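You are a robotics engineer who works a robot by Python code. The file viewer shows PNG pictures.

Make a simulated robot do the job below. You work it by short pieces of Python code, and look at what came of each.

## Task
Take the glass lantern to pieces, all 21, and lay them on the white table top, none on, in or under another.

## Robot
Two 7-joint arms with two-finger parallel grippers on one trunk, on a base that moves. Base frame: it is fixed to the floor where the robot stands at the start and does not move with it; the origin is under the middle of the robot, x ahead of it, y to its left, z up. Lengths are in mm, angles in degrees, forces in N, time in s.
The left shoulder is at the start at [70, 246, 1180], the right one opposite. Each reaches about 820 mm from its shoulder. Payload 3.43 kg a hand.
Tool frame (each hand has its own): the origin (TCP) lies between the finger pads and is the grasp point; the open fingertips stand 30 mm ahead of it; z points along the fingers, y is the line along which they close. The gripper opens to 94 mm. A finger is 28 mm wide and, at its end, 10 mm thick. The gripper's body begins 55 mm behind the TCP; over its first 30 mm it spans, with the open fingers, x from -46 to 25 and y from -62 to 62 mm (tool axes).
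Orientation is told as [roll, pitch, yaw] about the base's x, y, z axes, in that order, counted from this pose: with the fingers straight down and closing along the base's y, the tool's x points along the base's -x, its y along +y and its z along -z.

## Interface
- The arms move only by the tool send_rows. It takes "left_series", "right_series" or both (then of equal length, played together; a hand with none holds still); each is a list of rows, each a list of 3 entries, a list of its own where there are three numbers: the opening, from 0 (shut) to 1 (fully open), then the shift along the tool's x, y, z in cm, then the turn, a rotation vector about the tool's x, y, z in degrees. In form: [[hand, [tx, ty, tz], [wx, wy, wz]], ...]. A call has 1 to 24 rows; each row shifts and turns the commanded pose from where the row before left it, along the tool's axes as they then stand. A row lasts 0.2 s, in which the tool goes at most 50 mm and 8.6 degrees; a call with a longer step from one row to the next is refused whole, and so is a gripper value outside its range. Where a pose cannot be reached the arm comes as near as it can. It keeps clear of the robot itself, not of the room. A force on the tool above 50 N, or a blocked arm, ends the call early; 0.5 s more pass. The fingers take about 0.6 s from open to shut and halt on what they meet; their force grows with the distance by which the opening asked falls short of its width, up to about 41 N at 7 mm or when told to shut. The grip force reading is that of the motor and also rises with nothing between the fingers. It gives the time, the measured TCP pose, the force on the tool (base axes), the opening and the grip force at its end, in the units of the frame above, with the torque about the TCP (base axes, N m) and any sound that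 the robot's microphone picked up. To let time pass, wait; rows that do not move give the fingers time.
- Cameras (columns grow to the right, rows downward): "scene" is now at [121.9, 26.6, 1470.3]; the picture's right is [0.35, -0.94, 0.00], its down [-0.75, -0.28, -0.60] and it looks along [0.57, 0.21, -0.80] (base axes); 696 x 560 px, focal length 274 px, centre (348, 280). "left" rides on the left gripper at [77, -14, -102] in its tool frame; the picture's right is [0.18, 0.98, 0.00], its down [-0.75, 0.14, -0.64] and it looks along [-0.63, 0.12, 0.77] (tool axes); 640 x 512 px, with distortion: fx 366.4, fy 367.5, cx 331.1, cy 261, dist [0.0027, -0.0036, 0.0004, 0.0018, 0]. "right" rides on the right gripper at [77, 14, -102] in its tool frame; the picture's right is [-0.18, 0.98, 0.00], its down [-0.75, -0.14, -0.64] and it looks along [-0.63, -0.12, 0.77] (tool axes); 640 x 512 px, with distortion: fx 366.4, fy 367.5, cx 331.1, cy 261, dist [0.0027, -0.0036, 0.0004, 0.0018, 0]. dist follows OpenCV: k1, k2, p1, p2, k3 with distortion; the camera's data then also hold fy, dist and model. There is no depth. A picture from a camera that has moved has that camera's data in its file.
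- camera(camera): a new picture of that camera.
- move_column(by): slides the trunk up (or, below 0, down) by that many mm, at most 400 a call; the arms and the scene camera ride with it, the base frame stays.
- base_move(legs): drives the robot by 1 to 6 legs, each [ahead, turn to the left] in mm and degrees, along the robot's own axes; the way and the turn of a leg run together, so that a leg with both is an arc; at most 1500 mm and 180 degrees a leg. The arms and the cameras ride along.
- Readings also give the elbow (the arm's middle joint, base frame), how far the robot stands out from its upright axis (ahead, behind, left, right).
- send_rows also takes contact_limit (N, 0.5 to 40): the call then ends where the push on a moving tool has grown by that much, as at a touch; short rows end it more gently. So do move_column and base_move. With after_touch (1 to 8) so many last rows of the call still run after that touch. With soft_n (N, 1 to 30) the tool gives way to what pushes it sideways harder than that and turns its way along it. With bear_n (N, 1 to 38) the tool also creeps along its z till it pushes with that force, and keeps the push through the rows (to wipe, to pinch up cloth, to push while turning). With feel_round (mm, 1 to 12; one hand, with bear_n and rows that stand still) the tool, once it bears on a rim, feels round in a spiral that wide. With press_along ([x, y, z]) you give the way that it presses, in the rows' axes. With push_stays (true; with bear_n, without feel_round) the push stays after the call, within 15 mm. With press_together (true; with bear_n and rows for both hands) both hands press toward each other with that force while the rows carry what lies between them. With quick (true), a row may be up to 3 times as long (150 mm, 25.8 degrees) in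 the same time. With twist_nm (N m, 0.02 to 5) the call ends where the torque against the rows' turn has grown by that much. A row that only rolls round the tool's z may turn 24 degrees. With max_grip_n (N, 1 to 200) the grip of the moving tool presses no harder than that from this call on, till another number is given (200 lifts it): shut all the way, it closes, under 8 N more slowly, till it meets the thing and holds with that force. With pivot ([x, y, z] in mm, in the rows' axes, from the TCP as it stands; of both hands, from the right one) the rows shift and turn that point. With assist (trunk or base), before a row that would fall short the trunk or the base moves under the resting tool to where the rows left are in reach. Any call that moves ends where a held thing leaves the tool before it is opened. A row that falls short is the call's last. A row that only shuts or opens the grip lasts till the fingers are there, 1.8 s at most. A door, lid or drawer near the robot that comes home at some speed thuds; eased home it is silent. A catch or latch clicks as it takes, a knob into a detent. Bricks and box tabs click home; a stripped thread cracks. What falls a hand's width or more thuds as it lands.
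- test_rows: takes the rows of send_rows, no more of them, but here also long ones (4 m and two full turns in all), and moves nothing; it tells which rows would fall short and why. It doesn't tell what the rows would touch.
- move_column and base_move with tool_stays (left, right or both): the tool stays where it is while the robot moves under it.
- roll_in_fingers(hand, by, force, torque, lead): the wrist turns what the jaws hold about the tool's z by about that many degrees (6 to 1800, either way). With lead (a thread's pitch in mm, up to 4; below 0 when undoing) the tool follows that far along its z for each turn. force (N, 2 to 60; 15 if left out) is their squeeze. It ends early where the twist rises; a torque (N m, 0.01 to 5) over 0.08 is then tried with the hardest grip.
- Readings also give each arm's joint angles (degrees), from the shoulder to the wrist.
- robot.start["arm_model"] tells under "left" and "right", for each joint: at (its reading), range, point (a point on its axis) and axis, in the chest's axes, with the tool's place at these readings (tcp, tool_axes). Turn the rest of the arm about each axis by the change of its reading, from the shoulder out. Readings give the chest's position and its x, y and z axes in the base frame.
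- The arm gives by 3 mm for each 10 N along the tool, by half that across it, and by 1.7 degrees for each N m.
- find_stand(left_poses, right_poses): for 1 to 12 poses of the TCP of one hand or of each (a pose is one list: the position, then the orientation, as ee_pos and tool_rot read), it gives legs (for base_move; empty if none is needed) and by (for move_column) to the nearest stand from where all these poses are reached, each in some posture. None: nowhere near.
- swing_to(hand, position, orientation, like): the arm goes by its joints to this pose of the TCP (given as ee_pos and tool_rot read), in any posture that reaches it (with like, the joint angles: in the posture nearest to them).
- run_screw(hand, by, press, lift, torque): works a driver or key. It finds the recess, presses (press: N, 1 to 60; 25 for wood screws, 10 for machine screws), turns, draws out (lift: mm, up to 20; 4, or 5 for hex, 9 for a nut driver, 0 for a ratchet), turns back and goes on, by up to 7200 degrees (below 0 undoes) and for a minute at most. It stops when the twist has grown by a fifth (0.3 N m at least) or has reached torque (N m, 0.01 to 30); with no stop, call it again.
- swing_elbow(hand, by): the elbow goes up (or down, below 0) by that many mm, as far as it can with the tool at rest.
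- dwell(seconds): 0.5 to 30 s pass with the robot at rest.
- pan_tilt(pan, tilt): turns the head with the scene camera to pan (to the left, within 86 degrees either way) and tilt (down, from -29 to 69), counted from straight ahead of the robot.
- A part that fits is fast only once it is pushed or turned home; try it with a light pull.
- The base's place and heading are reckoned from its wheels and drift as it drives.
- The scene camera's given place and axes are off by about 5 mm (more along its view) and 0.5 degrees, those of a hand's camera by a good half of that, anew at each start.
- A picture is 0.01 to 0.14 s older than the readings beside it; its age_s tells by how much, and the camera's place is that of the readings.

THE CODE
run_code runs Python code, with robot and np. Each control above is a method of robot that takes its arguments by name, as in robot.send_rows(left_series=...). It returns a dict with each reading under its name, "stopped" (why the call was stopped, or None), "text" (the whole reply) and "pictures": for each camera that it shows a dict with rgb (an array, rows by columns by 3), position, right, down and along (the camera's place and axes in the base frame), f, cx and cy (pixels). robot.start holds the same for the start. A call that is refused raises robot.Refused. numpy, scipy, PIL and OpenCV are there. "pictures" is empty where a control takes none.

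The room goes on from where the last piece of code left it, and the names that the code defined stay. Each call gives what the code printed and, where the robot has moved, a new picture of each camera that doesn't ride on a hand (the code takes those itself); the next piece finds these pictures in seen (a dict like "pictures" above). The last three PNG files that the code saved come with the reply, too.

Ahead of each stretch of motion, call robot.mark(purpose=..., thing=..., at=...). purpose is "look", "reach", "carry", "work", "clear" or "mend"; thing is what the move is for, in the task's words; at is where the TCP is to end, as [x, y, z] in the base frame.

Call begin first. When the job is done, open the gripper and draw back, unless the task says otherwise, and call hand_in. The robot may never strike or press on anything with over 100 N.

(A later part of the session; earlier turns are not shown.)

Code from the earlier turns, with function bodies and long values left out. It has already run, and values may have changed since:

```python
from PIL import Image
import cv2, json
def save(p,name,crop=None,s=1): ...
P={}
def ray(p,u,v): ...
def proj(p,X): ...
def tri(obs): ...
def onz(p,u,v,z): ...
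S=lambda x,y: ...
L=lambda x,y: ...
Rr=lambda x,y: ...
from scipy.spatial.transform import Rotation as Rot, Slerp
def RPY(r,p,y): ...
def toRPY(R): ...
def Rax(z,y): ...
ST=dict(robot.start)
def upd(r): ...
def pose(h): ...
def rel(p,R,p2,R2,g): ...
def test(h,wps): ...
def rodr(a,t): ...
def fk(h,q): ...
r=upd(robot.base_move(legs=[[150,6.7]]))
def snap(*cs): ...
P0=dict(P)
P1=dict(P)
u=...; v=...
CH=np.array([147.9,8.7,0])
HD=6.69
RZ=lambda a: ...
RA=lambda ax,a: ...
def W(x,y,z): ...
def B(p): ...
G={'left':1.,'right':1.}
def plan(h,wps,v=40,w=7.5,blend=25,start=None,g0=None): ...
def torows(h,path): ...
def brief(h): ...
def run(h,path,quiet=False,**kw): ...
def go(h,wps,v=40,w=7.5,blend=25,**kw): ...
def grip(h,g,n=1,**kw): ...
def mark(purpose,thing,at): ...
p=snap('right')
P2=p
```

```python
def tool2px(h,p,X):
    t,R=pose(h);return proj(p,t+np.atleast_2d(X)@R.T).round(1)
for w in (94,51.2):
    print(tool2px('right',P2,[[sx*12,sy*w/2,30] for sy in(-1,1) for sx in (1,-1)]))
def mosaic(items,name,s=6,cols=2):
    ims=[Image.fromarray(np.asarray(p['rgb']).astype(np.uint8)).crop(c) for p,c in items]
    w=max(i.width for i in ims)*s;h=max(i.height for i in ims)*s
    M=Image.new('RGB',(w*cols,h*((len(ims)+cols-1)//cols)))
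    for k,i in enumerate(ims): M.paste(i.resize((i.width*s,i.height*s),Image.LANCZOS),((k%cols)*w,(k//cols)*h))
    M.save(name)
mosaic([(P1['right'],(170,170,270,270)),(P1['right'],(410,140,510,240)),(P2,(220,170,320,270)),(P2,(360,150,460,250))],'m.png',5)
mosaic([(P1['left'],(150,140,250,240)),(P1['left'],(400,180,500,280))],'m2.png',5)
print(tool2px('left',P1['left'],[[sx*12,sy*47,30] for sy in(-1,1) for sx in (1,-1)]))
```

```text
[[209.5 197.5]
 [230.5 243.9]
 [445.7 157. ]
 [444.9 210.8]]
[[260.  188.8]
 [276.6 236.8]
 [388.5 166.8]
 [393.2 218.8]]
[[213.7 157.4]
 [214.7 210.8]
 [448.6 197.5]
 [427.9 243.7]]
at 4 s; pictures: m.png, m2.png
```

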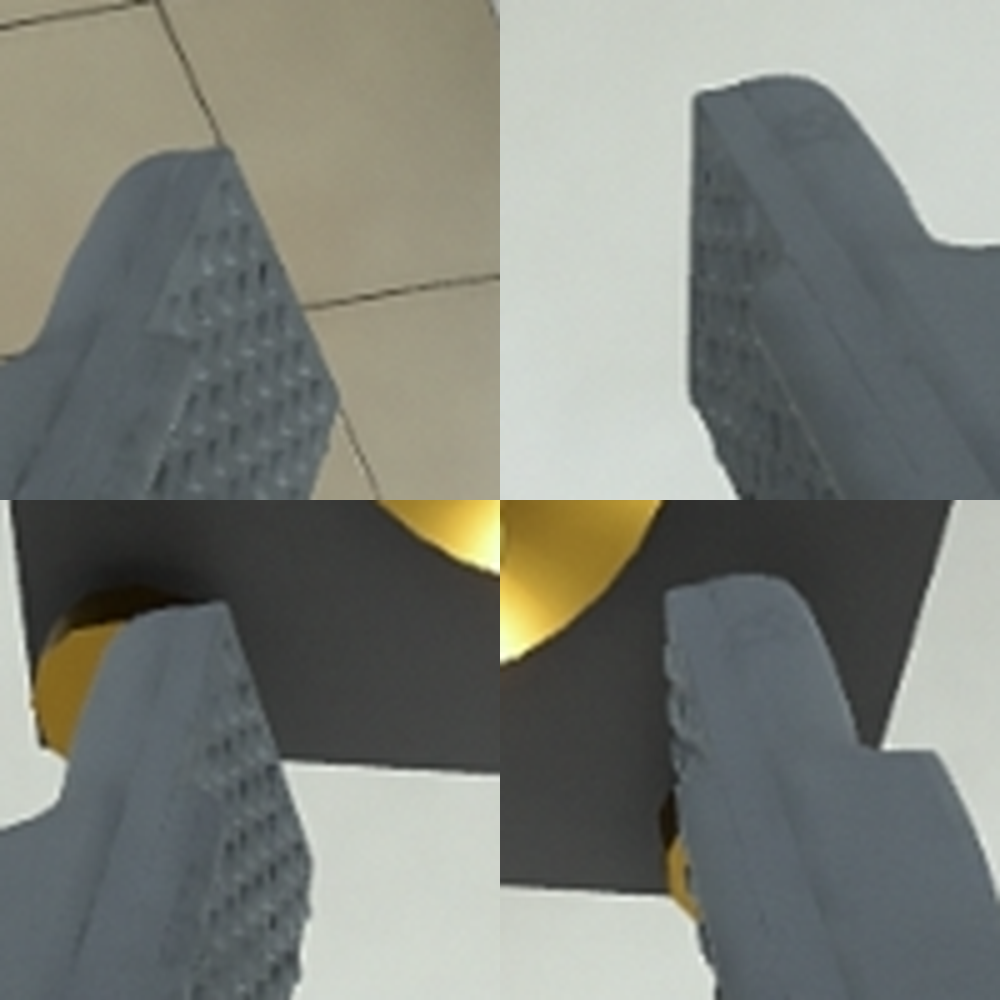

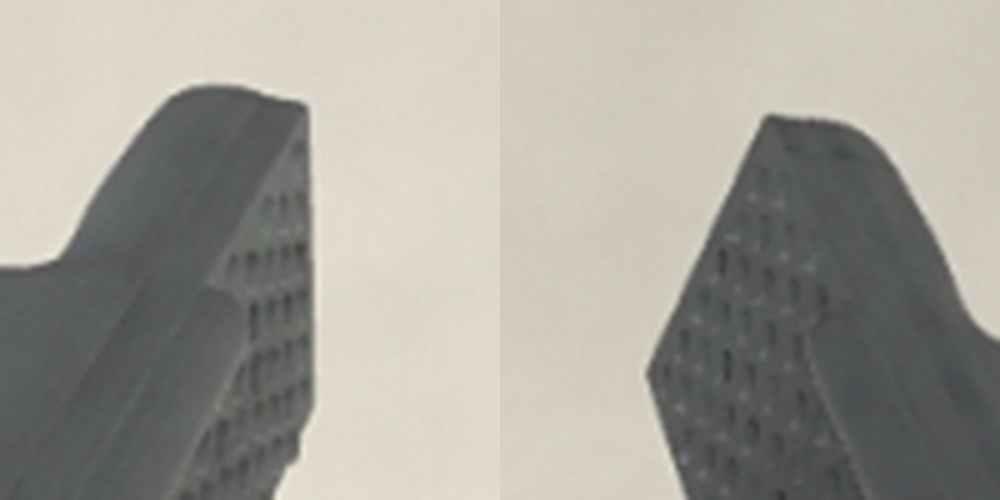

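```python
from scipy.optimize import least_squares
def camR(p): return np.stack([p['right'],p['down'],p['along']],1)
# nominal mounts
MN={}
for h,sg in(('left',1),('right',-1)):
    r=robot.start;t=np.array(r[h+'_ee_pos']);R=RPY(*r[h+'_tool_rot']);p=P0[h]
    print(h,R.T@(p['position']-t),(R.T@camR(p)).round(4).T)
    q=dict(p);q['position']=R.T@(p['position']-t)
    for k in('right','down','along'): q[k]=R.T@p[k]
    MN[h]=q
t,R=pose('right');print(R.T@(P2['position']-t),(R.T@camR(P2)).round(4).T)
def corr(p,e):
    q=dict(p);C=camR(p);q['position']=p['position']+C@e[:3];C=C@Rot.from_rotvec(e[3:6],degrees=True).as_matrix()
    q['right'],q['down'],q['along']=C.T;return q
FO=[('right',1,-47,215.7,199.1),('right',-1,-47,237.5,250),('right',1,47,448.2,158.5),('right',-1,47,447.2,218.7),('right',1,-25.6,264.7,190.1),('right',-1,-25.6,282.3,242),('right',1,25.6,392.6,168.2),
('left',1,-47,211.3,160.2),('left',-1,-47,212.5,221),('left',1,47,452.7,202.5),('left',-1,47,428.6,254.3)]
def res(x):
    E={'left':x[:6],'right':x[6:12]};o=[]
    for h,sx,y,u,v in FO: o+=list((proj(corr(MN[h],E[h]),[sx*x[12],y+np.sign(y)*x[14],x[13]])[0]-[u,v])/.6)
    for h in E: o+=list(E[h][:3]/[2,2,3])+list(E[h][3:]/.25)
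    return o+[(x[12]-14)/.5,(x[13]-30)/.5,x[14]/.4]
s=least_squares(res,np.r_[np.zeros(12),14,30,0]);print(s.x.round(2),np.round(s.fun,1))
E={'left':s.x[:6],'right':s.x[6:12]}
pl,pr,p2=corr(P0['left'],E['left']),corr(P0['right'],E['right']),corr(P2,E['right'])
Lc=lambda x,y:(pl,)+L(x,y)[1:];Rc=lambda x,y:(pr,)+Rr(x,y)[1:]
print('NL',tri([Rc(950,53),Lc(409,4)]),tri([Rc(950,53),Lc(409,4),(p2,462.7,27.3)]))
print('FL',tri([Rc(867,630),Lc(591,674)]))
print('NR',tri([Rc(323,241),(p2,229,7.5)]))
print('FR',tri([Lc(15,621),(corr(P1['right'],E['right']),386,4)]))
print('knob',tri([Rc(683,503),Lc(68,388)]),tri([Rc(683,503),Lc(68,388),(p2,338.7,159)]))
print(tri([(corr(P1['left'],E['left']),47,234),(corr(P1['right'],E['right']),350.5,276)]))
```

```text
left [  77.67317813  -15.61219243 -101.17290569] [[ 0.1864  0.9825 -0.0022]
 [-0.7537  0.1416 -0.6418]
 [-0.6303  0.1213  0.7668]]
right [  78.3          15.37538235 -100.47331794] [[-0.1844  0.9829  0.0025]
 [-0.7538 -0.1397 -0.642 ]
 [-0.6308 -0.1203  0.7667]]
[  77.37612656   15.61562474 -100.57662403] [[-1.834e-01  9.831e-01  8.000e-04]
 [-7.538e-01 -1.402e-01 -6.418e-01]
 [-6.309e-01 -1.184e-01  7.667e-01]]
[ 0.88 -3.07  1.84  0.11  0.05 -0.13 -1.14 -0.25 -3.46  0.07 -0.03 -0.03
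 13.61 29.9   0.29] [-0.9 -0.8  0.4 -0.7  0.4  0.6  0.2 -1.2  0.   0.1  0.4  1.4 -0.6  0.4
  0.2  0.1 -0.   0.1  0.1 -0.6 -0.2  0.2  0.4 -1.5  0.6  0.4  0.2 -0.5
 -0.6 -0.1 -1.2  0.3 -0.1 -0.1 -0.8 -0.2  0.7]
NL (array([491.9,  89.5, 961.4]), [0.5, 0.5]) (array([491.3,  90.2, 962.2]), [1.0, 0.9, 1.3])
FL (array([601.6,  99.3, 961.1]), [0.6, 0.6])
NR (array([501.3, -19.8, 959.5]), [0.3, 0.3])
FR (array([611.6,  -9.9, 962.8]), [0.2, 0.2])
knob (array([551.4,  39.5, 995.1]), [0.3, 0.3]) (array([551.2,  40.2, 995.4]), [0.9, 0.6, 1.1])
(array([1077.7,  -46.2,  769.9]), [1.3, 1.3])
at 4 s; pictures: none, as the robot has not moved
```

```python
def fkw(h,st=None):
    st=st or ST
    p,R,pts,_=fk(h,st[h+'_joint angles']);C=np.array(st['chest axes']).T
    u,_,vt=np.linalg.svd(C@R)
    return np.array(st['chest position'])+C@p,u@vt
for st in (robot.start,ST):
  for h in('left','right'):
    p,R=fkw(h,st);print(h,p.round(1),toRPY(R).round(2),st[h+'_ee_pos'],st[h+'_tool_rot'],st['chest position'])
    c=(P0 if st is robot.start else P)[h];print('   cam',(R.T@(c['position']-p)).round(1),(R.T@camR(c)).T.round(4).tolist())
print(ST['text'])
```

```text
left [ 505.2  298.4 1225. ] [ 0.04 -0.02 -0.04] [506.4, 298.6, 1225.9] [-0.1, 0.0, -0.1] [-0.1, -0.1, 1179.3]
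   cam [  76.4  -15.  -102.1] [[0.1853, 0.9827, 0.0001], [-0.754, 0.1423, -0.6413], [-0.6302, 0.1188, 0.7673]]
right [ 498.2 -123.  1215.5] [ 0.02 -0.07  0.03] [498.8, -123.8, 1215.7] [0.1, 0.0, 0.0] [-0.1, -0.1, 1179.3]
   cam [  77.6   14.5 -100.8] [[-0.185, 0.9828, 0.0013], [-0.7545, -0.141, -0.641], [-0.6298, -0.1196, 0.7676]]
left [ 616.1  364.1 1223.9] [0.1  0.06 6.68] [616.8, 363.7, 1226.3] [0.1, 0.0, 6.6] [149.3, 9.2, 1178.1]
   cam [  77.6  -14.4 -103.7] [[0.1825, 0.9832, 0.0008], [-0.7532, 0.1403, -0.6426], [-0.6319, 0.1168, 0.7662]]
right [ 554.8   39.1 1063.4] [ 0.21  0.13 20.  ] [554.9, 38.2, 1065.3] [0.2, 0.2, 20.0] [149.3, 9.2, 1178.1]
   cam [  77.5   14.8 -102.6] [[-0.1833, 0.9831, 0.0011], [-0.7546, -0.1401, -0.641], [-0.63, -0.1185, 0.7674]]
taken
at 4 s; pictures: none, as the robot has not moved
```

```python
CHS=[];CAX=[]
def upd(r):
    ST.update({k:v for k,v in r.items() if k!='pictures'})
    if 'chest position' in r:
        c=np.array(r['chest position'])+[0,0,r['trunk travel left (down, up)'][1]]
        if not CHS or np.any(c!=CHS[-1]): CHS.append(c);CAX.append(np.array(r['chest axes']))
    return r
CHS+= [np.array([147.9,8.7,1260.2]),np.array([149.3,9.2,1258.1]),np.array([149.3,7.8,1259.3])];CAX.append(np.array(ST['chest axes']))
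def pose(h):
    st=dict(ST);st['chest position']=np.mean(CHS,0)-[0,0,ST['trunk travel left (down, up)'][1]];st['chest axes']=np.mean(CAX,0)
    p1,R1=fkw(h,st);p2,R2=np.array(ST[h+'_ee_pos'],float),RPY(*ST[h+'_tool_rot'])
    if np.linalg.norm(p1-p2)>4: print('pose mismatch',p1.round(1),p2)
    return .7*p1+.3*p2,Rot.from_matrix([R1,R2]).mean([.6,.4]).as_matrix()
def hcam(h):
    p=dict(snap(h));t,R=pose(h);m=corr(MN[h],E[h]);p['raw']=P[h];p['tool']=(t,R)
    p['position']=t+R@m['position']
    for k in('right','down','along'): p[k]=R@m[k]
    return p
p=hcam('right');P2=p
K=onz(p,338.7,159,995.4);print(K,pose('right')[0],onz(p,462.7,27.3,961),onz(p,229,7.5,961))
mark('reach','lantern cap',[K[0],K[1],1014.5])
go('right',[([K[0],K[1],1014.5],RPY(0,0,20),.42)],v=25)
grip('right',0,max_grip_n=20)
mark('carry','lantern cap',W(610,-70,830))
go('right',[(pose('right')[0]+[0,0,20],)],v=5,contact_limit=5)
p=hcam('right');save(p,'r.png',None,2)
```

```text
[549.7  40.6 995.4] [ 554.53052146   38.37401152 1064.74908638] [489.7  90.7 961. ] [499.8 -20.  961. ]
t=5.3 right p=[549.3, 41.5, 1015.6] rot=[0.1, -0.3, 20.1] F=[-0.5, 0.6, 1.0] T=[0.04, -0.01, 0.01] w=39.0 g=0.0 q=[150.2, -2.9, 39.0, 111.0, -8.9, -53.0, 53.2] stop=None
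t=6.5 right p=[550.4, 42.8, 1015.9] rot=[-0.1, -0.3, 20.1] F=[-0.3, 0.0, 0.1] T=[-0.02, 0.01, -0.04] w=21.1 g=18.3 q=[150.2, -3.3, 39.0, 110.7, -8.8, -53.3, 53.3] stop=None
t=8.0 right p=[548.5, 42.8, 1033.8] rot=[-0.2, -0.3, 20.1] F=[-0.6, -0.2, -1.2] T=[-0.02, 0.02, 0.02] w=21.1 g=18.0 q=[152.4, -1.8, 39.9, 110.6, -6.9, -56.5, 53.7] stop=None
at 8 s; pictures: scene, r.png
```

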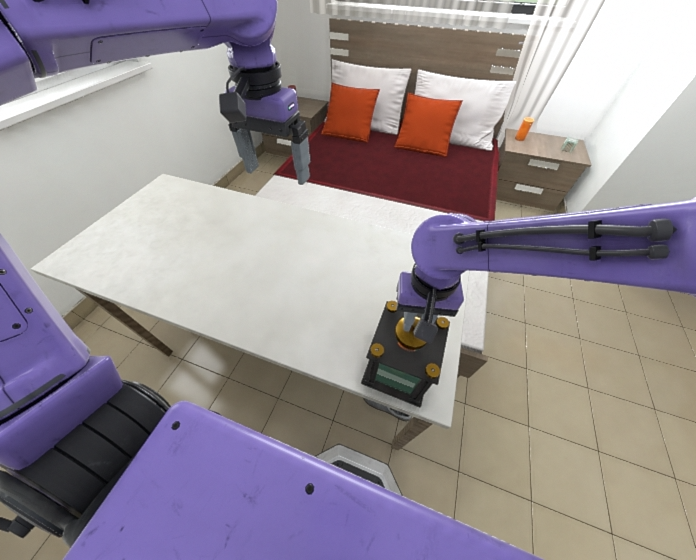

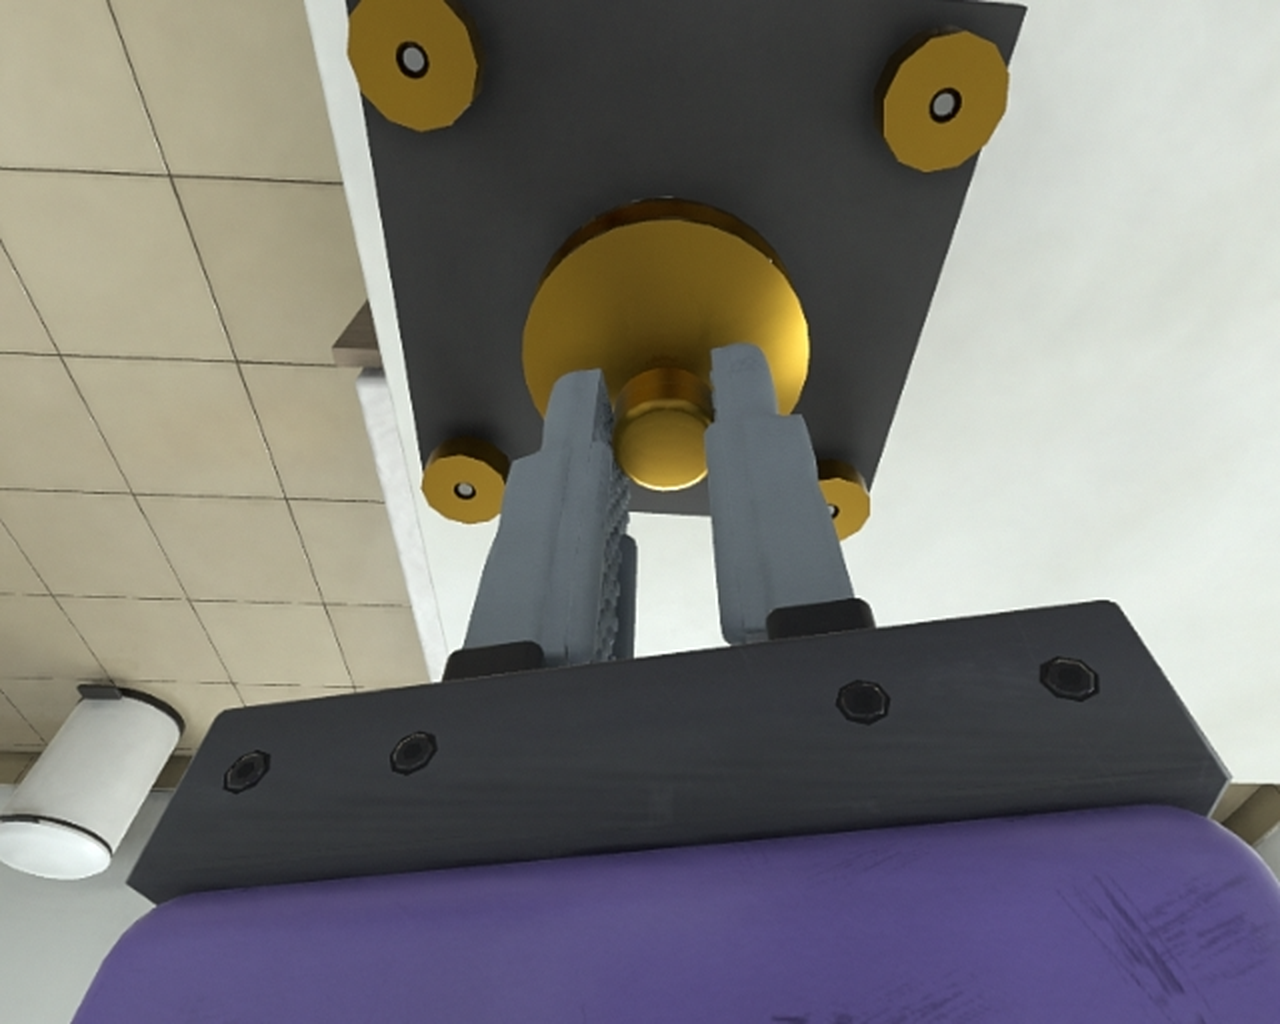

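```python
P3=p
H=lambda x,y:(x/2-.25,y/2-.25)
for n,a in dict(NR=(413,59),NL=(944,104),FR=(464,490),FL=(830,511)).items(): print(n,onz(P3,*H(*a),961))
print(tri([(P2,462.7,27.3),(P3,*H(944,104))]),tri([(P2,229,7.5),(P3,*H(413,59))]))
t,R=pose('right')
wps=[(t+[0,0,45],R),(W(590,-65,1060),RPY(0,0,20)),(W(610,-70,960),R),(W(610,-70,875),R)]
print(test('right',wps))
go('right',wps,blend=35)
p=hcam('right');save(p,'r.png',None,1.5)
def scrop(X,name='s.png',r=70,s=6):
    q=snap('scene');u,v=proj(q,X)[0].astype(int);save(q,name,(u-r,v-r,u+r,v+r),s);return q,(u-r,v-r,s)
scrop([600,30,900],r=90,s=5)
```

```text
NR [499.4 -19.  961. ]
NL [489.5  91.3 961. ]
FR [610.5  -9.6 961. ]
FL [599.9 101.9 961. ]
(array([489.3,  90.2, 963.4]), [0.3, 0.3]) (array([501.4, -22.3, 949.5]), [0.3, 0.3])
every row is in reach
t=11.0 right p=[761.2, 9.2, 873.5] rot=[0.0, -0.2, 19.5] F=[-0.5, 0.1, -1.7] T=[0.02, -0.02, -0.01] w=21.1 g=18.7 q=[106.4, -4.8, 27.0, 57.3, -13.2, -64.1, 36.0] stop=None
at 11 s; pictures: scene, r.png, s.png
```

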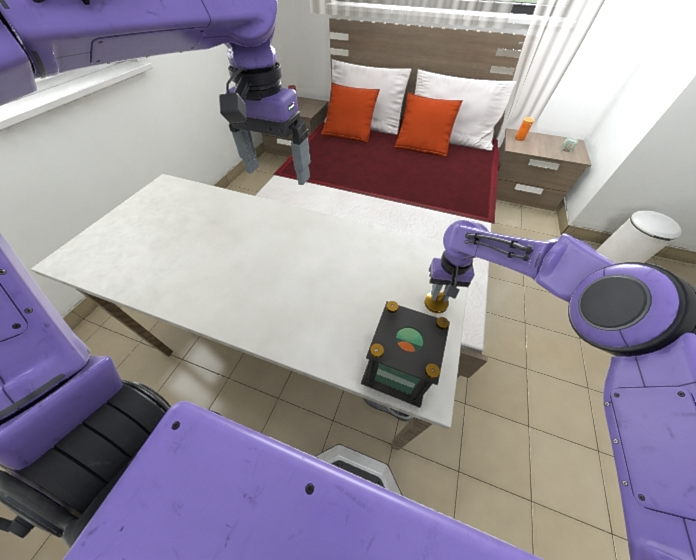

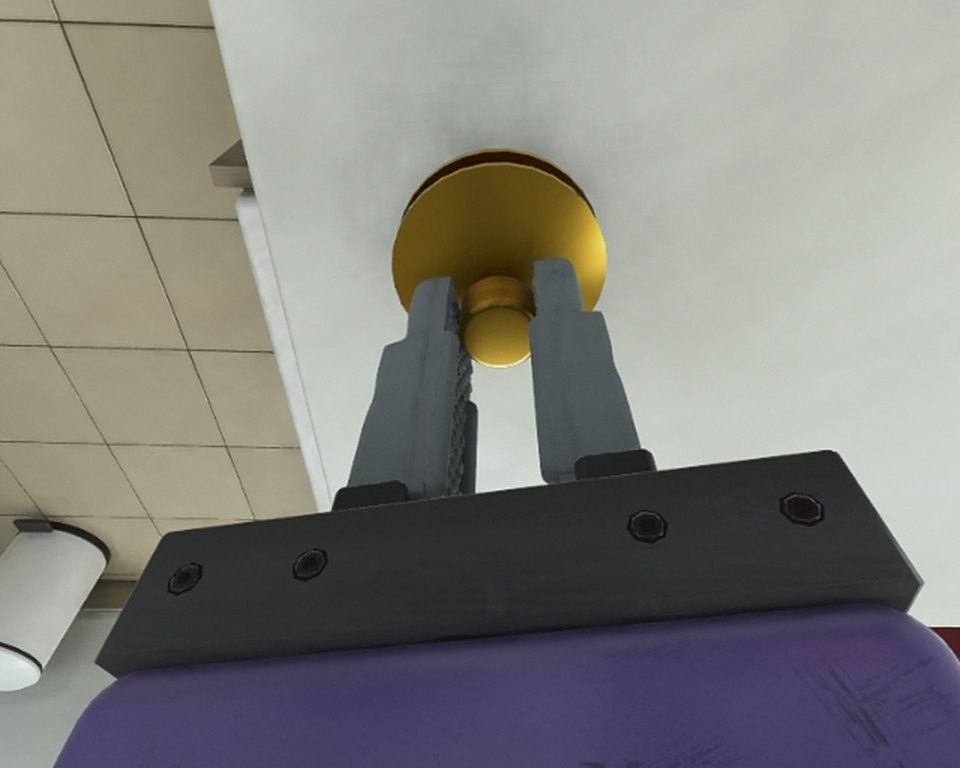

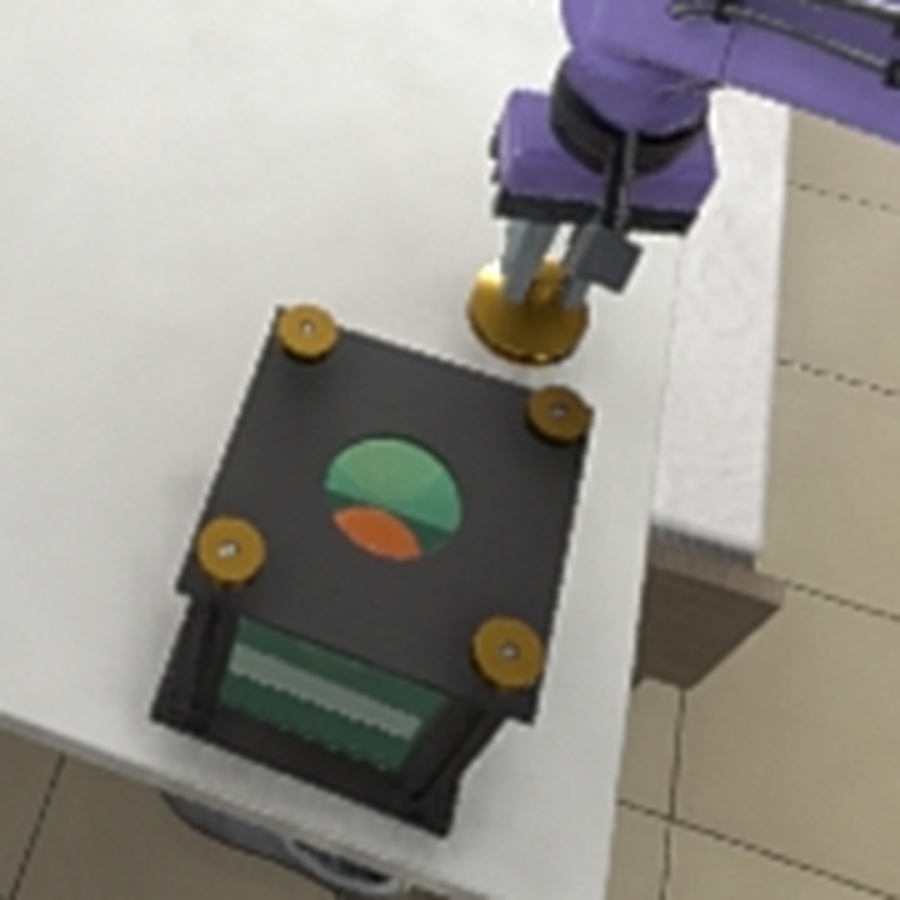

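```python
def down(h,d,lim=3,v=4,**kw):
    t,R=pose(h);n=int(np.ceil(d/v))
    r=run(h,[(t-[0,0,d*(i+1)/n],R,G[h]) for i in range(n)],contact_limit=lim,**kw);return r
r=down('right',45,3);print(r['text'][:400]);print(pose('right')[0])
```

```text
t=13.2 right p=[765.0, 8.2, 850.4] rot=[0.0, -0.1, 19.5] F=[0.2, -0.4, -0.4] T=[-0.06, 0.03, -0.01] w=21.1 g=18.4 q=[102.5, -5.7, 26.1, 53.7, -13.4, -63.2, 34.8] stop=stopped in row 9 (right hand): the force on the tool changed by as much as was asked; the commanded pose now lies on the row's line, as far along as the tool got
clock: 13.2
left_ee_pos: [617.6, 364.9, 1224.9]
left_tool_rot: [0.1, 0.1, 6.6]
left_wrist_force: [0.4, -0.6, 0.2]
left_torque: [0.03, -0.01, 0.02]
left_width: 94.0
left_grip_force: 0.0
left_joint angles: [161.0, 29.7, 22.0, 86.0, -1.3, -104.0, 49.5]
left_elbow: [280.1, 406.5, 1410.6]
right_ee_pos: [765.0, 8.2, 850.4]
right_tool_rot: [0.0, -0.1, 19.5]
right_wrist_force: [0.2, -0.4, -0.4]
right_torq
[763.66908074   8.18639849 849.81658981]
at 13 s; pictures: scene
```

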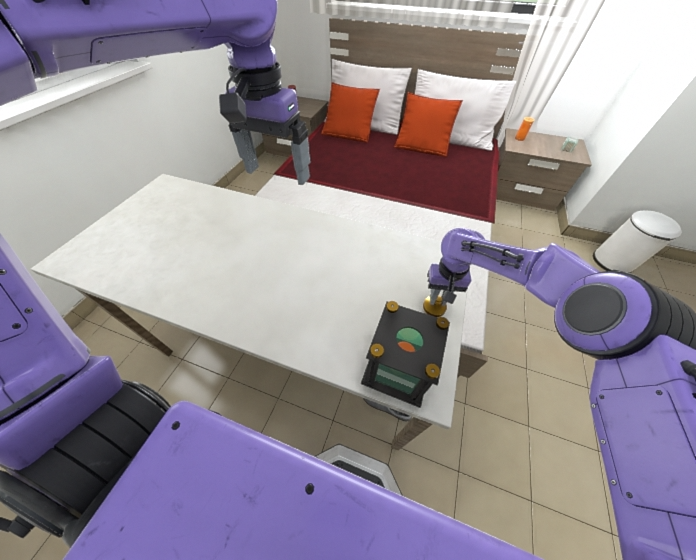

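```python
t,R=pose('right');PLACED={'cap':t.copy()}
mark('clear','lantern cap',t+[0,0,150])
grip('right',.5)
NUT=dict(NR=[499.6,-19.5],NL=[489.6,91],FR=[610.5,-9.6],FL=[600.3,101])
mark('reach','far right thumb nut',NUT['FR']+[982])
go('right',[(t+[0,0,80],R),(t+[-30,0,185],R),(NUT['FR']+[1040],R),(NUT['FR']+[1015],R)],blend=35)
p=hcam('right');P4=p;save(p,'r.png',None,2)
```

```text
t=13.8 right p=[764.0, 10.0, 849.9] rot=[0.0, -0.1, 19.5] F=[0.7, -0.3, -0.7] T=[-0.04, -0.01, -0.01] w=46.9 g=0.1 q=[102.4, -5.8, 26.1, 53.5, -13.4, -63.3, 34.9] stop=None
t=16.5 right p=[609.5, -12.0, 1015.6] rot=[-0.1, -0.1, 19.5] F=[0.0, -1.3, -0.5] T=[0.0, -0.03, -0.01] w=46.9 g=0.1 q=[146.2, 4.0, 31.6, 106.8, -12.3, -56.4, 46.3] stop=None
at 16 s; pictures: scene, r.png
```

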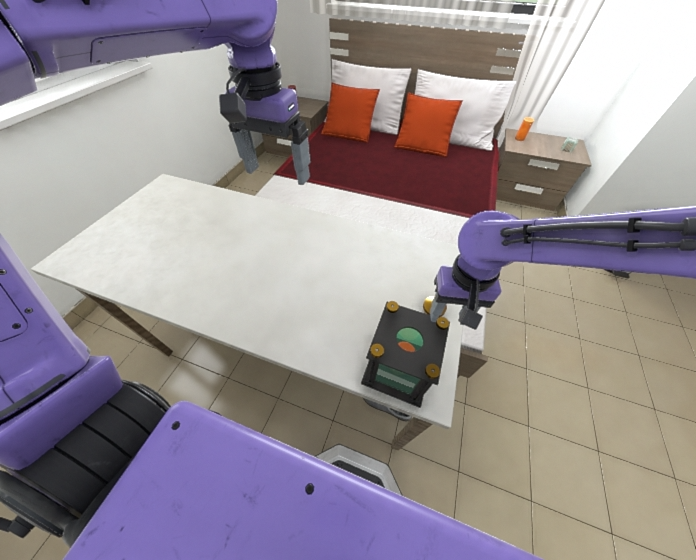

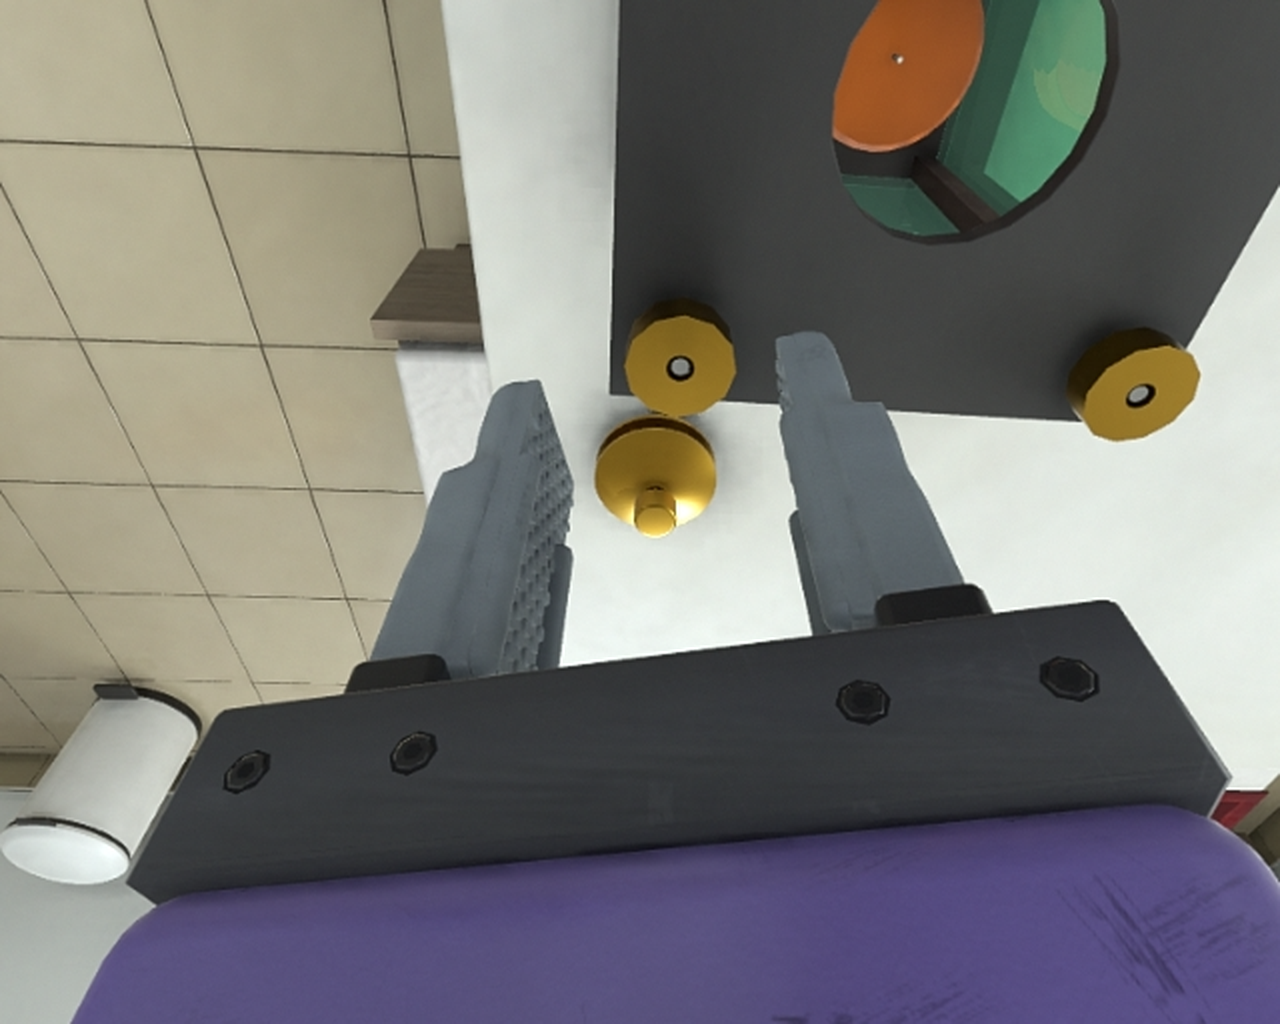

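```python
print(pose('right')[0])
print('FR',tri([(P3,*H(464,490)),(P4,*H(680,367))]),onz(P4,*H(680,367),961))
print('FL',tri([(P3,*H(830,511)),(P4,*H(1140,393))]),onz(P4,*H(1140,393),961))
print('roof FR',tri([Rc(276,808),(P4,*H(610,393))]),onz(P4,*H(610,393),951),onz(P3,*H(1024,6),951))
def overlay(p,curves,name,crop=None,s=2):
    im=np.asarray(p['rgb']).astype(np.uint8)
    x0,y0=(crop[0],crop[1]) if crop else (0,0)
    if crop: im=im[crop[1]:crop[3],crop[0]:crop[2]]
    im=cv2.resize(im,None,fx=s,fy=s,interpolation=cv2.INTER_CUBIC)
    cols=[(255,0,0),(0,255,255),(255,0,255),(0,255,0),(0,80,255)]
    for i,c in enumerate(curves):
        q=((proj(p,c)-[x0,y0]+.5)*s-.5)
        for a in q:
            if abs(a).max()<1e4: cv2.circle(im,tuple(int(round(b)) for b in a),1,cols[i%5],-1)
    Image.fromarray(im).save(name)
def circ(c,z,r,n=48): a=np.linspace(0,2*np.pi,n);return np.stack([c[0]+r*np.cos(a),c[1]+r*np.sin(a),z+0*a],1)
a=onz(P4,*H(680,367),961);b=onz(P4,*H(1140,393),961)
overlay(P4,[circ(a,961,13.5),circ(a,951,13.5),circ(b,961,13.5),circ(b,951,13.5),circ([550,40.7],951,27)],'r.png',(290,0,620,240),4)
```

```text
[ 608.94444089  -12.21220592 1014.37416267]
FR (array([608.2,  -9.2, 963.4]), [0.2, 0.2]) [609.3  -9.1 961. ]
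FL (array([598.7, 101.2, 961.8]), [0.5, 0.5]) [598.7 101.4 961. ]
roof FR (array([630.4, -24.5, 942.8]), [0.8, 0.8]) [624.7 -24.6 951. ] [471.1 103.9 951. ]
at 16 s; pictures: r.png
```

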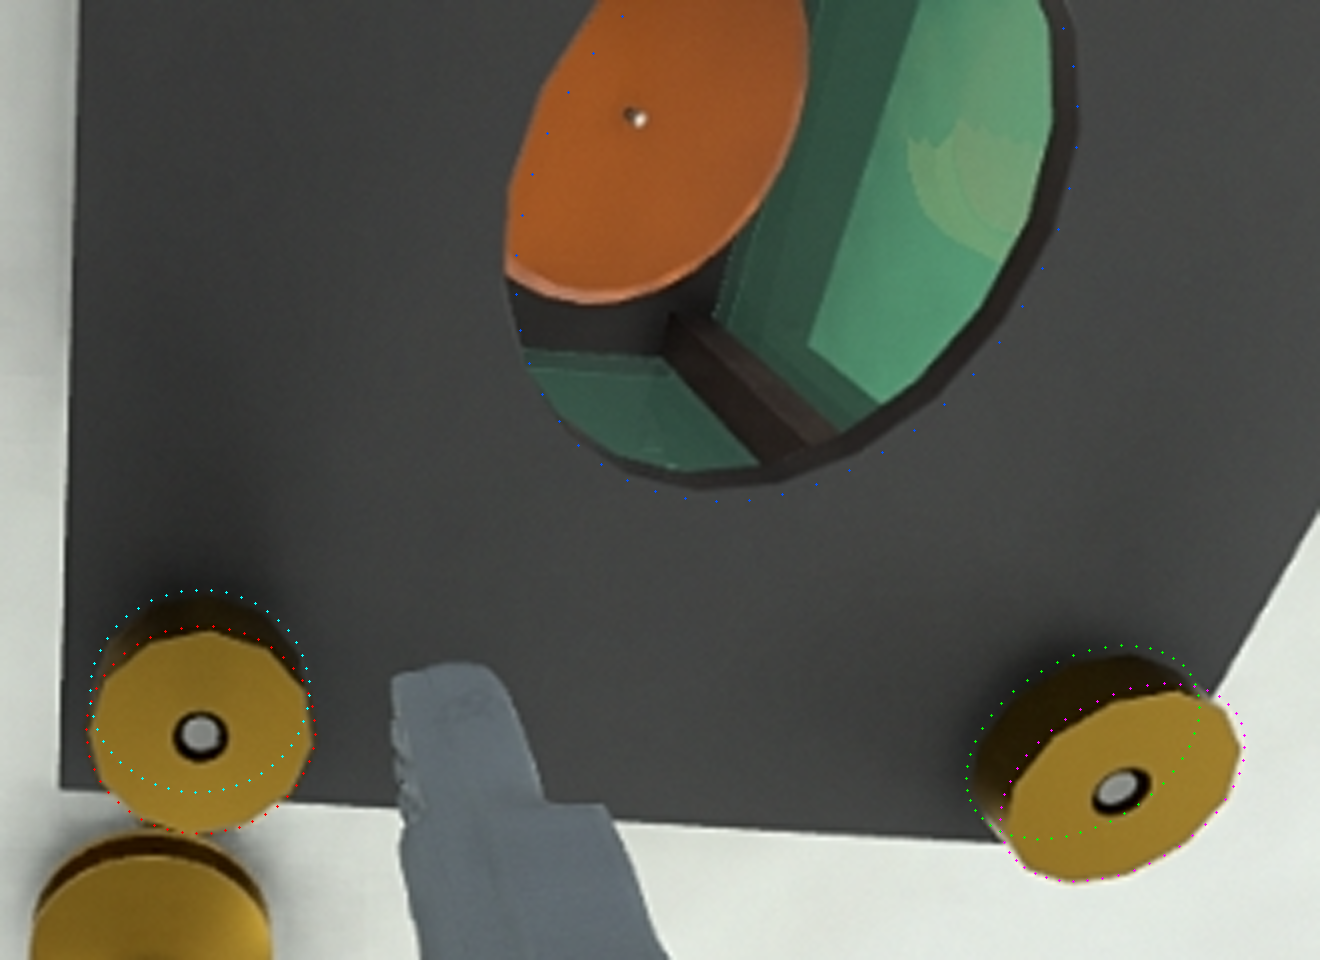

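```python
NUT=dict(NR=[499,-19.3],NL=[489,91],FR=[609,-9.2],FL=[599,101.2])
R=RPY(0,0,19.5)
go('right',[(NUT['FR']+[1000],R,.42),(NUT['FR']+[984.5],R,.42)],v=8,contact_limit=4)
print(pose('right')[0])
pa=hcam('right');save(pa,'a.png',(200,60,480,300),3)
mark('work','far right thumb nut',NUT['FR']+[994])
r=upd(robot.roll_in_fingers(hand='right',by=-720,force=15,torque=0.4,lead=-1.0));print(r['text'])
p=hcam('right');save(p,'r.png',(200,60,480,300),3)
scrop([550,40,900])
```

```text
t=18.2 right p=[608.6, -6.6, 986.4] rot=[0.0, -0.1, 19.7] F=[0.6, -0.3, 0.4] T=[-0.01, -0.01, 0.01] w=41.0 g=0.0 q=[143.1, 1.6, 30.6, 106.7, -14.3, -51.7, 45.9] stop=None
[607.89855789  -7.694872   985.82919355]
clock: 50.2
left_ee_pos: [616.5, 364.7, 1226.1]
left_tool_rot: [0.1, 0.0, 6.6]
left_wrist_force: [0.5, 0.2, 0.6]
left_mean force: [-0.41, -0.15, 0.16]
left_torque: [0.0, -0.02, -0.02]
left_width: 94.0
left_grip_force: 0.0
left_joint angles: [161.2, 29.3, 22.0, 85.2, -0.3, -105.1, 49.7]
left_elbow: [283.8, 404.3, 1408.9]
right_ee_pos: [608.0, -7.6, 986.4]
right_tool_rot: [0.1, -0.4, -160.2]
right_wrist_force: [-0.7, -0.6, 0.6]
right_mean force: [-0.19, -0.26, 0.13]
right_torque: [0.03, 0.03, 0.0]
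right_width: 38.8
right_grip_force: 0.0
right_joint angles: [110.7, 30.0, 68.2, 106.3, -48.8, -89.6, -96.0]
right_elbow: [511.8, -318.4, 1258.0]
trunk travel left (down, up): [-754.0, 86.0]
robot x, y, heading: [149.3, 7.8, 7.1]
stands out: [566.0, 272.0, 452.0, 437.0]
chest position: [149.5, 8.6, 1173.8]
chest axes: [[0.9932, 0.1166, -0.0002], [-0.1166, 0.9932, -0.0001], [0.0002, 0.0001, 1.0]]
head pan, tilt: [20.3, 52.8]
fingers rolled: -720.0
strokes: 5
at 50 s; pictures: scene, a.png, r.png, s.png
```

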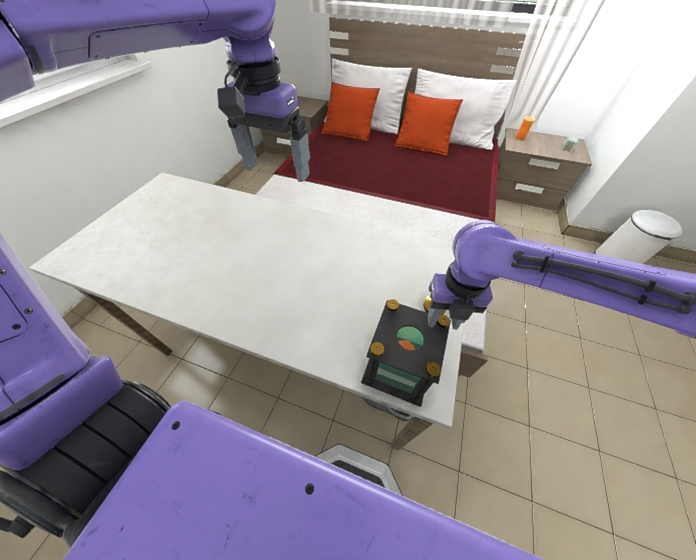

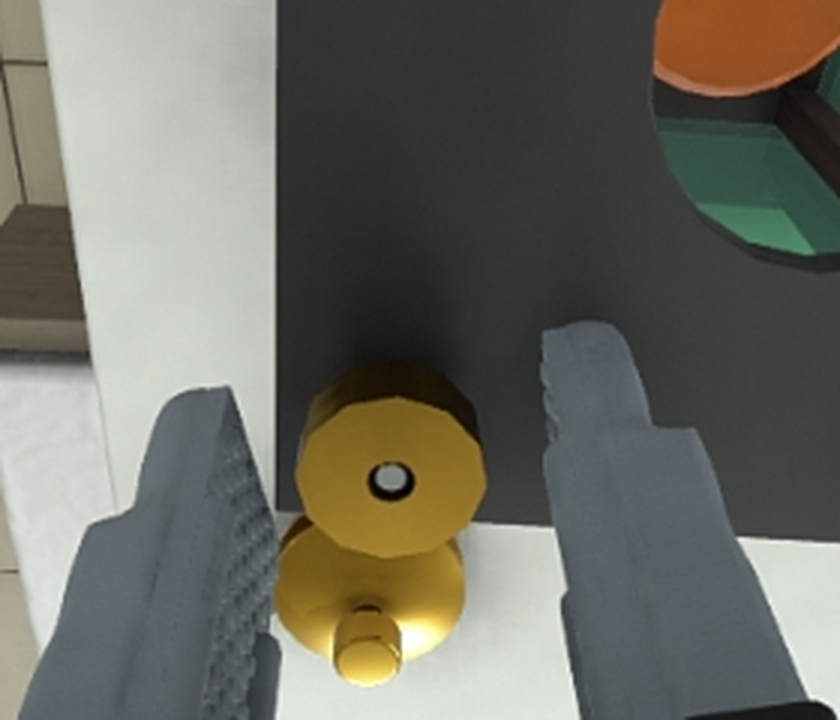

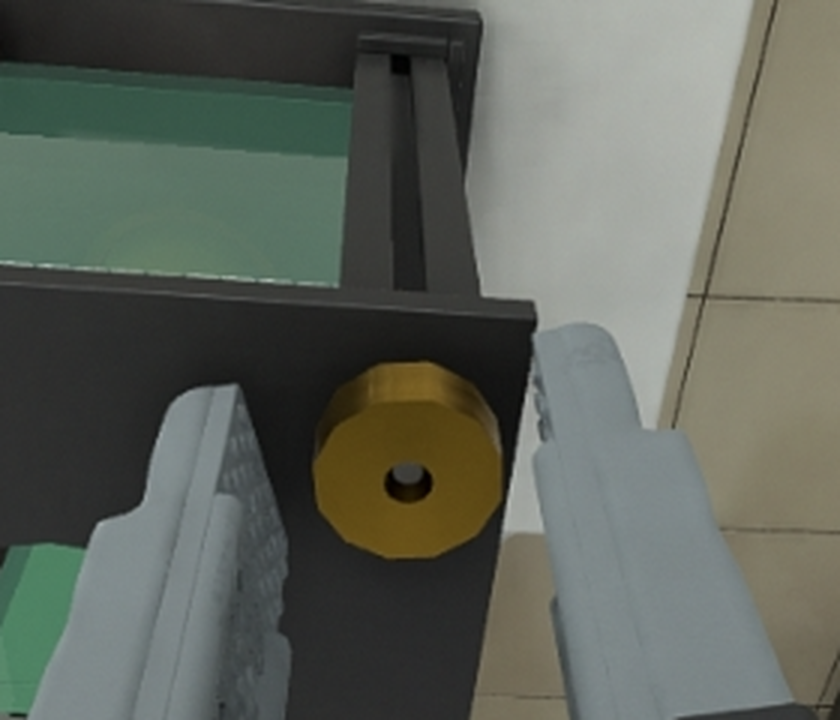

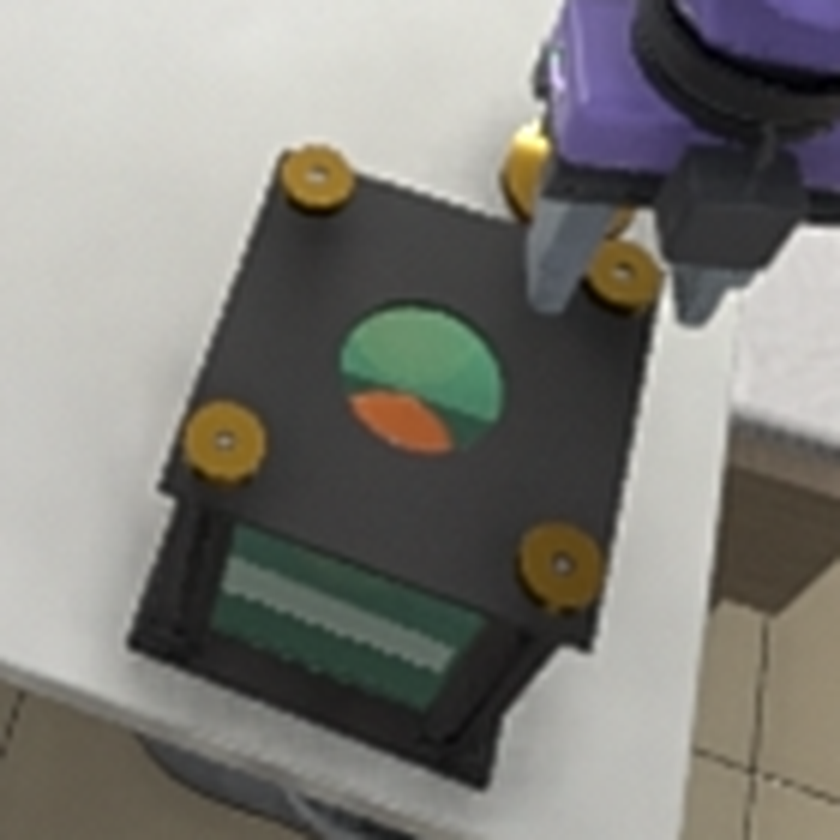

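```python
import time;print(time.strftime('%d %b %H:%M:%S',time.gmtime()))
P5=p;save(P5,'a.png',None,2)
def tail(r): return r['text'].split('head pan')[1].split('\n',1)[-1].replace('\n',' ; ')
r=upd(robot.roll_in_fingers(hand='right',by=-1800,force=15,torque=0.4,lead=-1.0));print(brief('right'),tail(r))
p=hcam('right');save(p,'r.png',(200,60,480,300),3)
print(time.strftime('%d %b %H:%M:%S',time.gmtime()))
```

```text
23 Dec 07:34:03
t=90.9 right p=[608.2, -8.5, 995.5] rot=[-0.4, 0.4, -60.1] F=[-0.7, 0.3, -0.4] T=[0.03, 0.02, 0.01] w=23.5 g=12.4 q=[70.9, 30.2, 112.1, 106.1, -52.4, -134.3, -172.1] stop=it has come off its thread and is still held fingers rolled: -820.0 ; strokes: 6 ; stopped: it has come off its thread and is still held
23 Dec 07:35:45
at 91 s; pictures: scene, a.png, r.png
```

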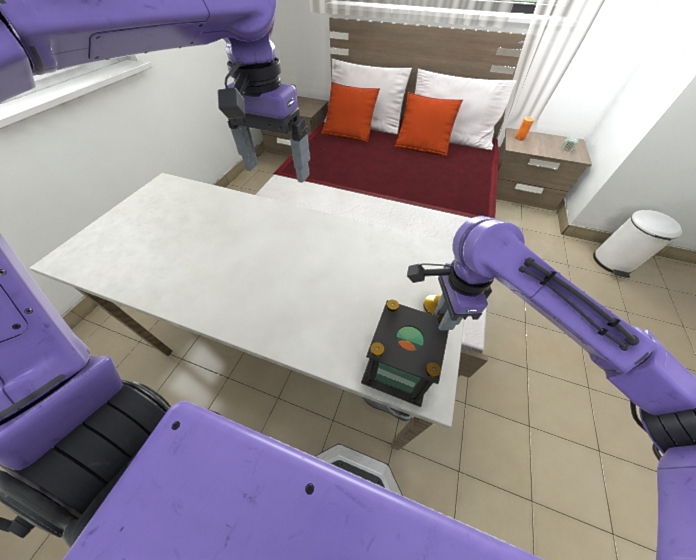

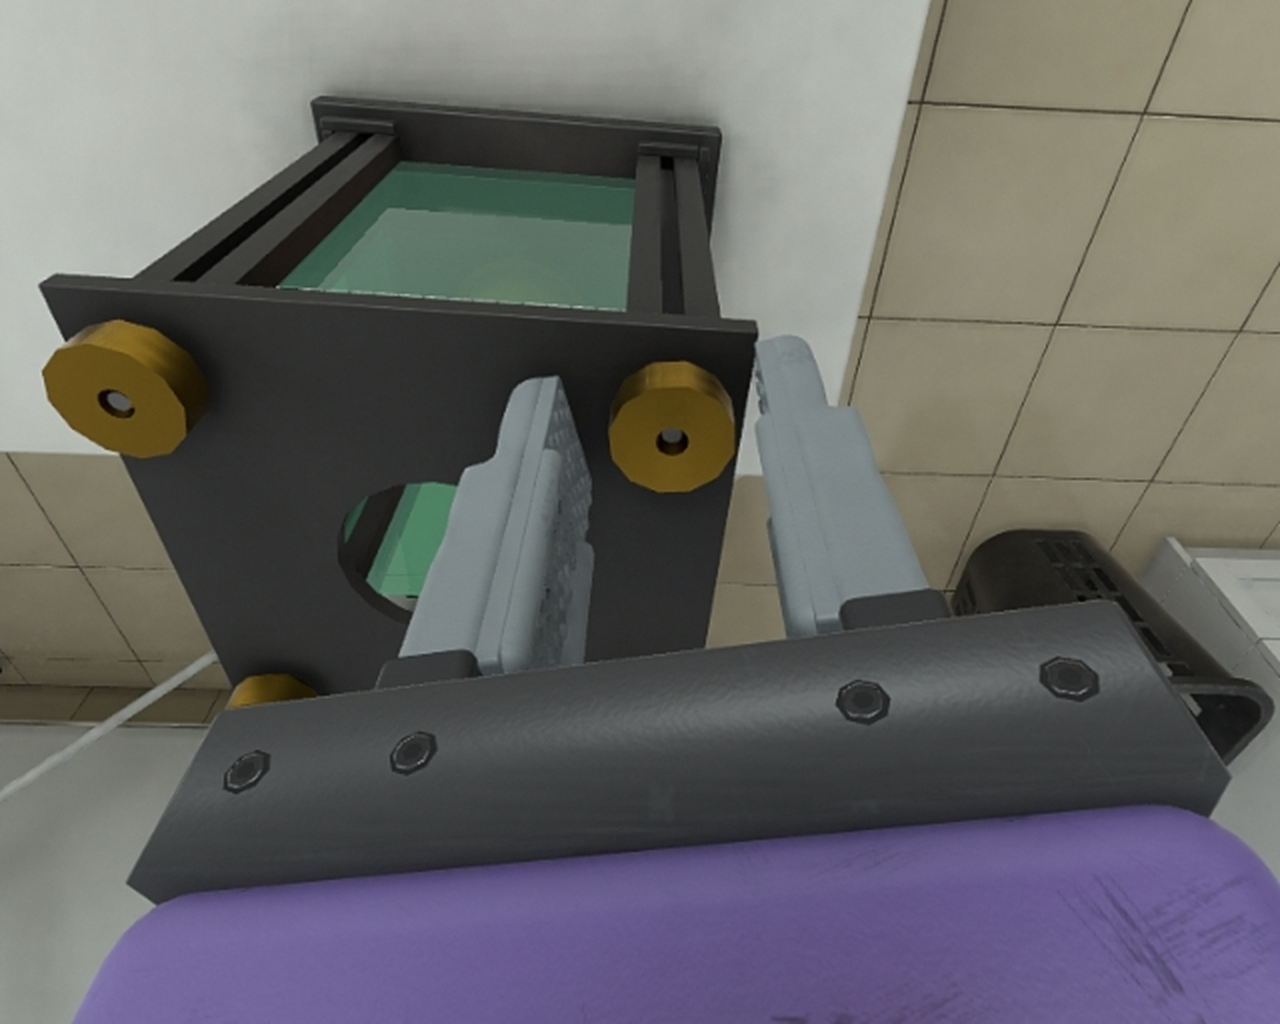

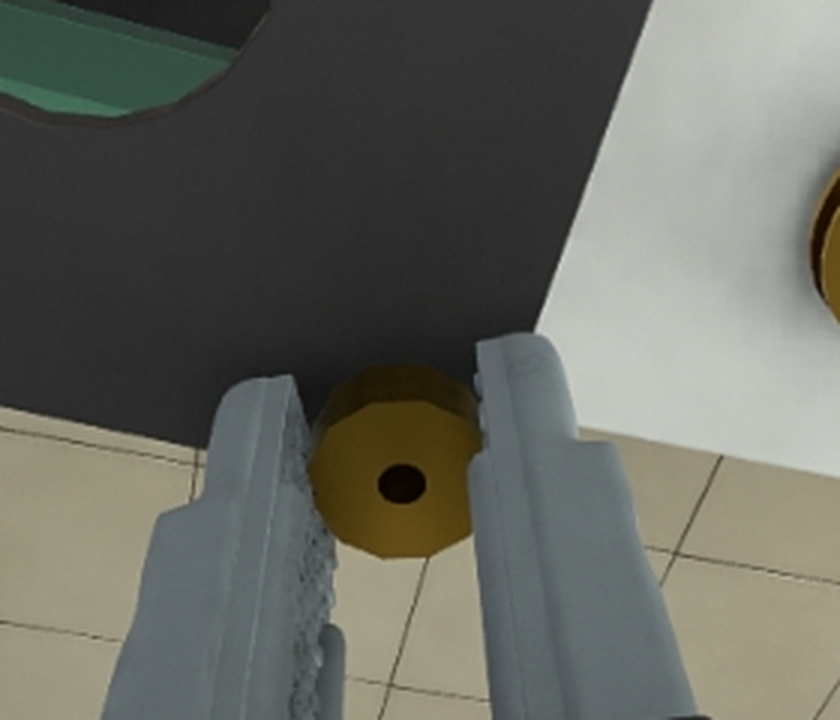

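```python
G['right']=0.
def yawof(h): return toRPY(pose(h)[1])[2]
def yawpath(h,pts,y0,y1,gs=None,f0=0,f1=1):
    """waypoints with the yaw spread over the length"""
    t=pose(h)[0];ps=np.array([t]+[np.array(p,float) for p in pts]);s=np.r_[0,np.cumsum(np.linalg.norm(np.diff(ps,axis=0),axis=1))]
    a,b=s[f0],s[f1 if f1!=1 else -1]
    return [(ps[i],RPY(0,0,y0+(y1-y0)*np.clip((s[i]-a)/(b-a),0,1)),None if gs is None else gs[i-1]) for i in range(1,len(ps))]
t,R=pose('right');D=W(490,155,822)
wps=yawpath('right',[t+[0,0,18],t+[0,15,40],[D[0],D[1],1030],[D[0],D[1],950],D],300,187,f0=1,f1=4)
print(test('right',wps))
mark('carry','far right thumb nut',W(490,155,810))
go('right',wps,w=8.3,blend=30)
down('right',20,3);print(pose('right')[0])
p=hcam('right');save(p,'r.png',None,1.5)
```

```text
every row is in reach
t=92.5 right p=[609.4, 62.7, 1033.2] rot=[-0.1, 0.3, -89.2] F=[-0.3, -0.2, 0.1] T=[0.03, 0.01, -0.02] w=2.4 g=0.1 q=[84.5, 18.5, 103.6, 95.1, -48.6, -127.6, -143.1] stop=stopped in row 5 (right hand): the held thing left the tool; the commanded pose is now the measured one
t=94.0 right p=[610.9, 63.6, 1013.7] rot=[-0.1, 0.2, -89.1] F=[-1.2, -0.6, -0.5] T=[-0.02, -0.02, 0.0] w=0.2 g=32.1 q=[82.1, 18.7, 103.0, 95.5, -52.3, -125.7, -144.6] stop=None
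[ 610.01215821   62.88012065 1013.25293576]
at 94 s; pictures: scene, r.png
```

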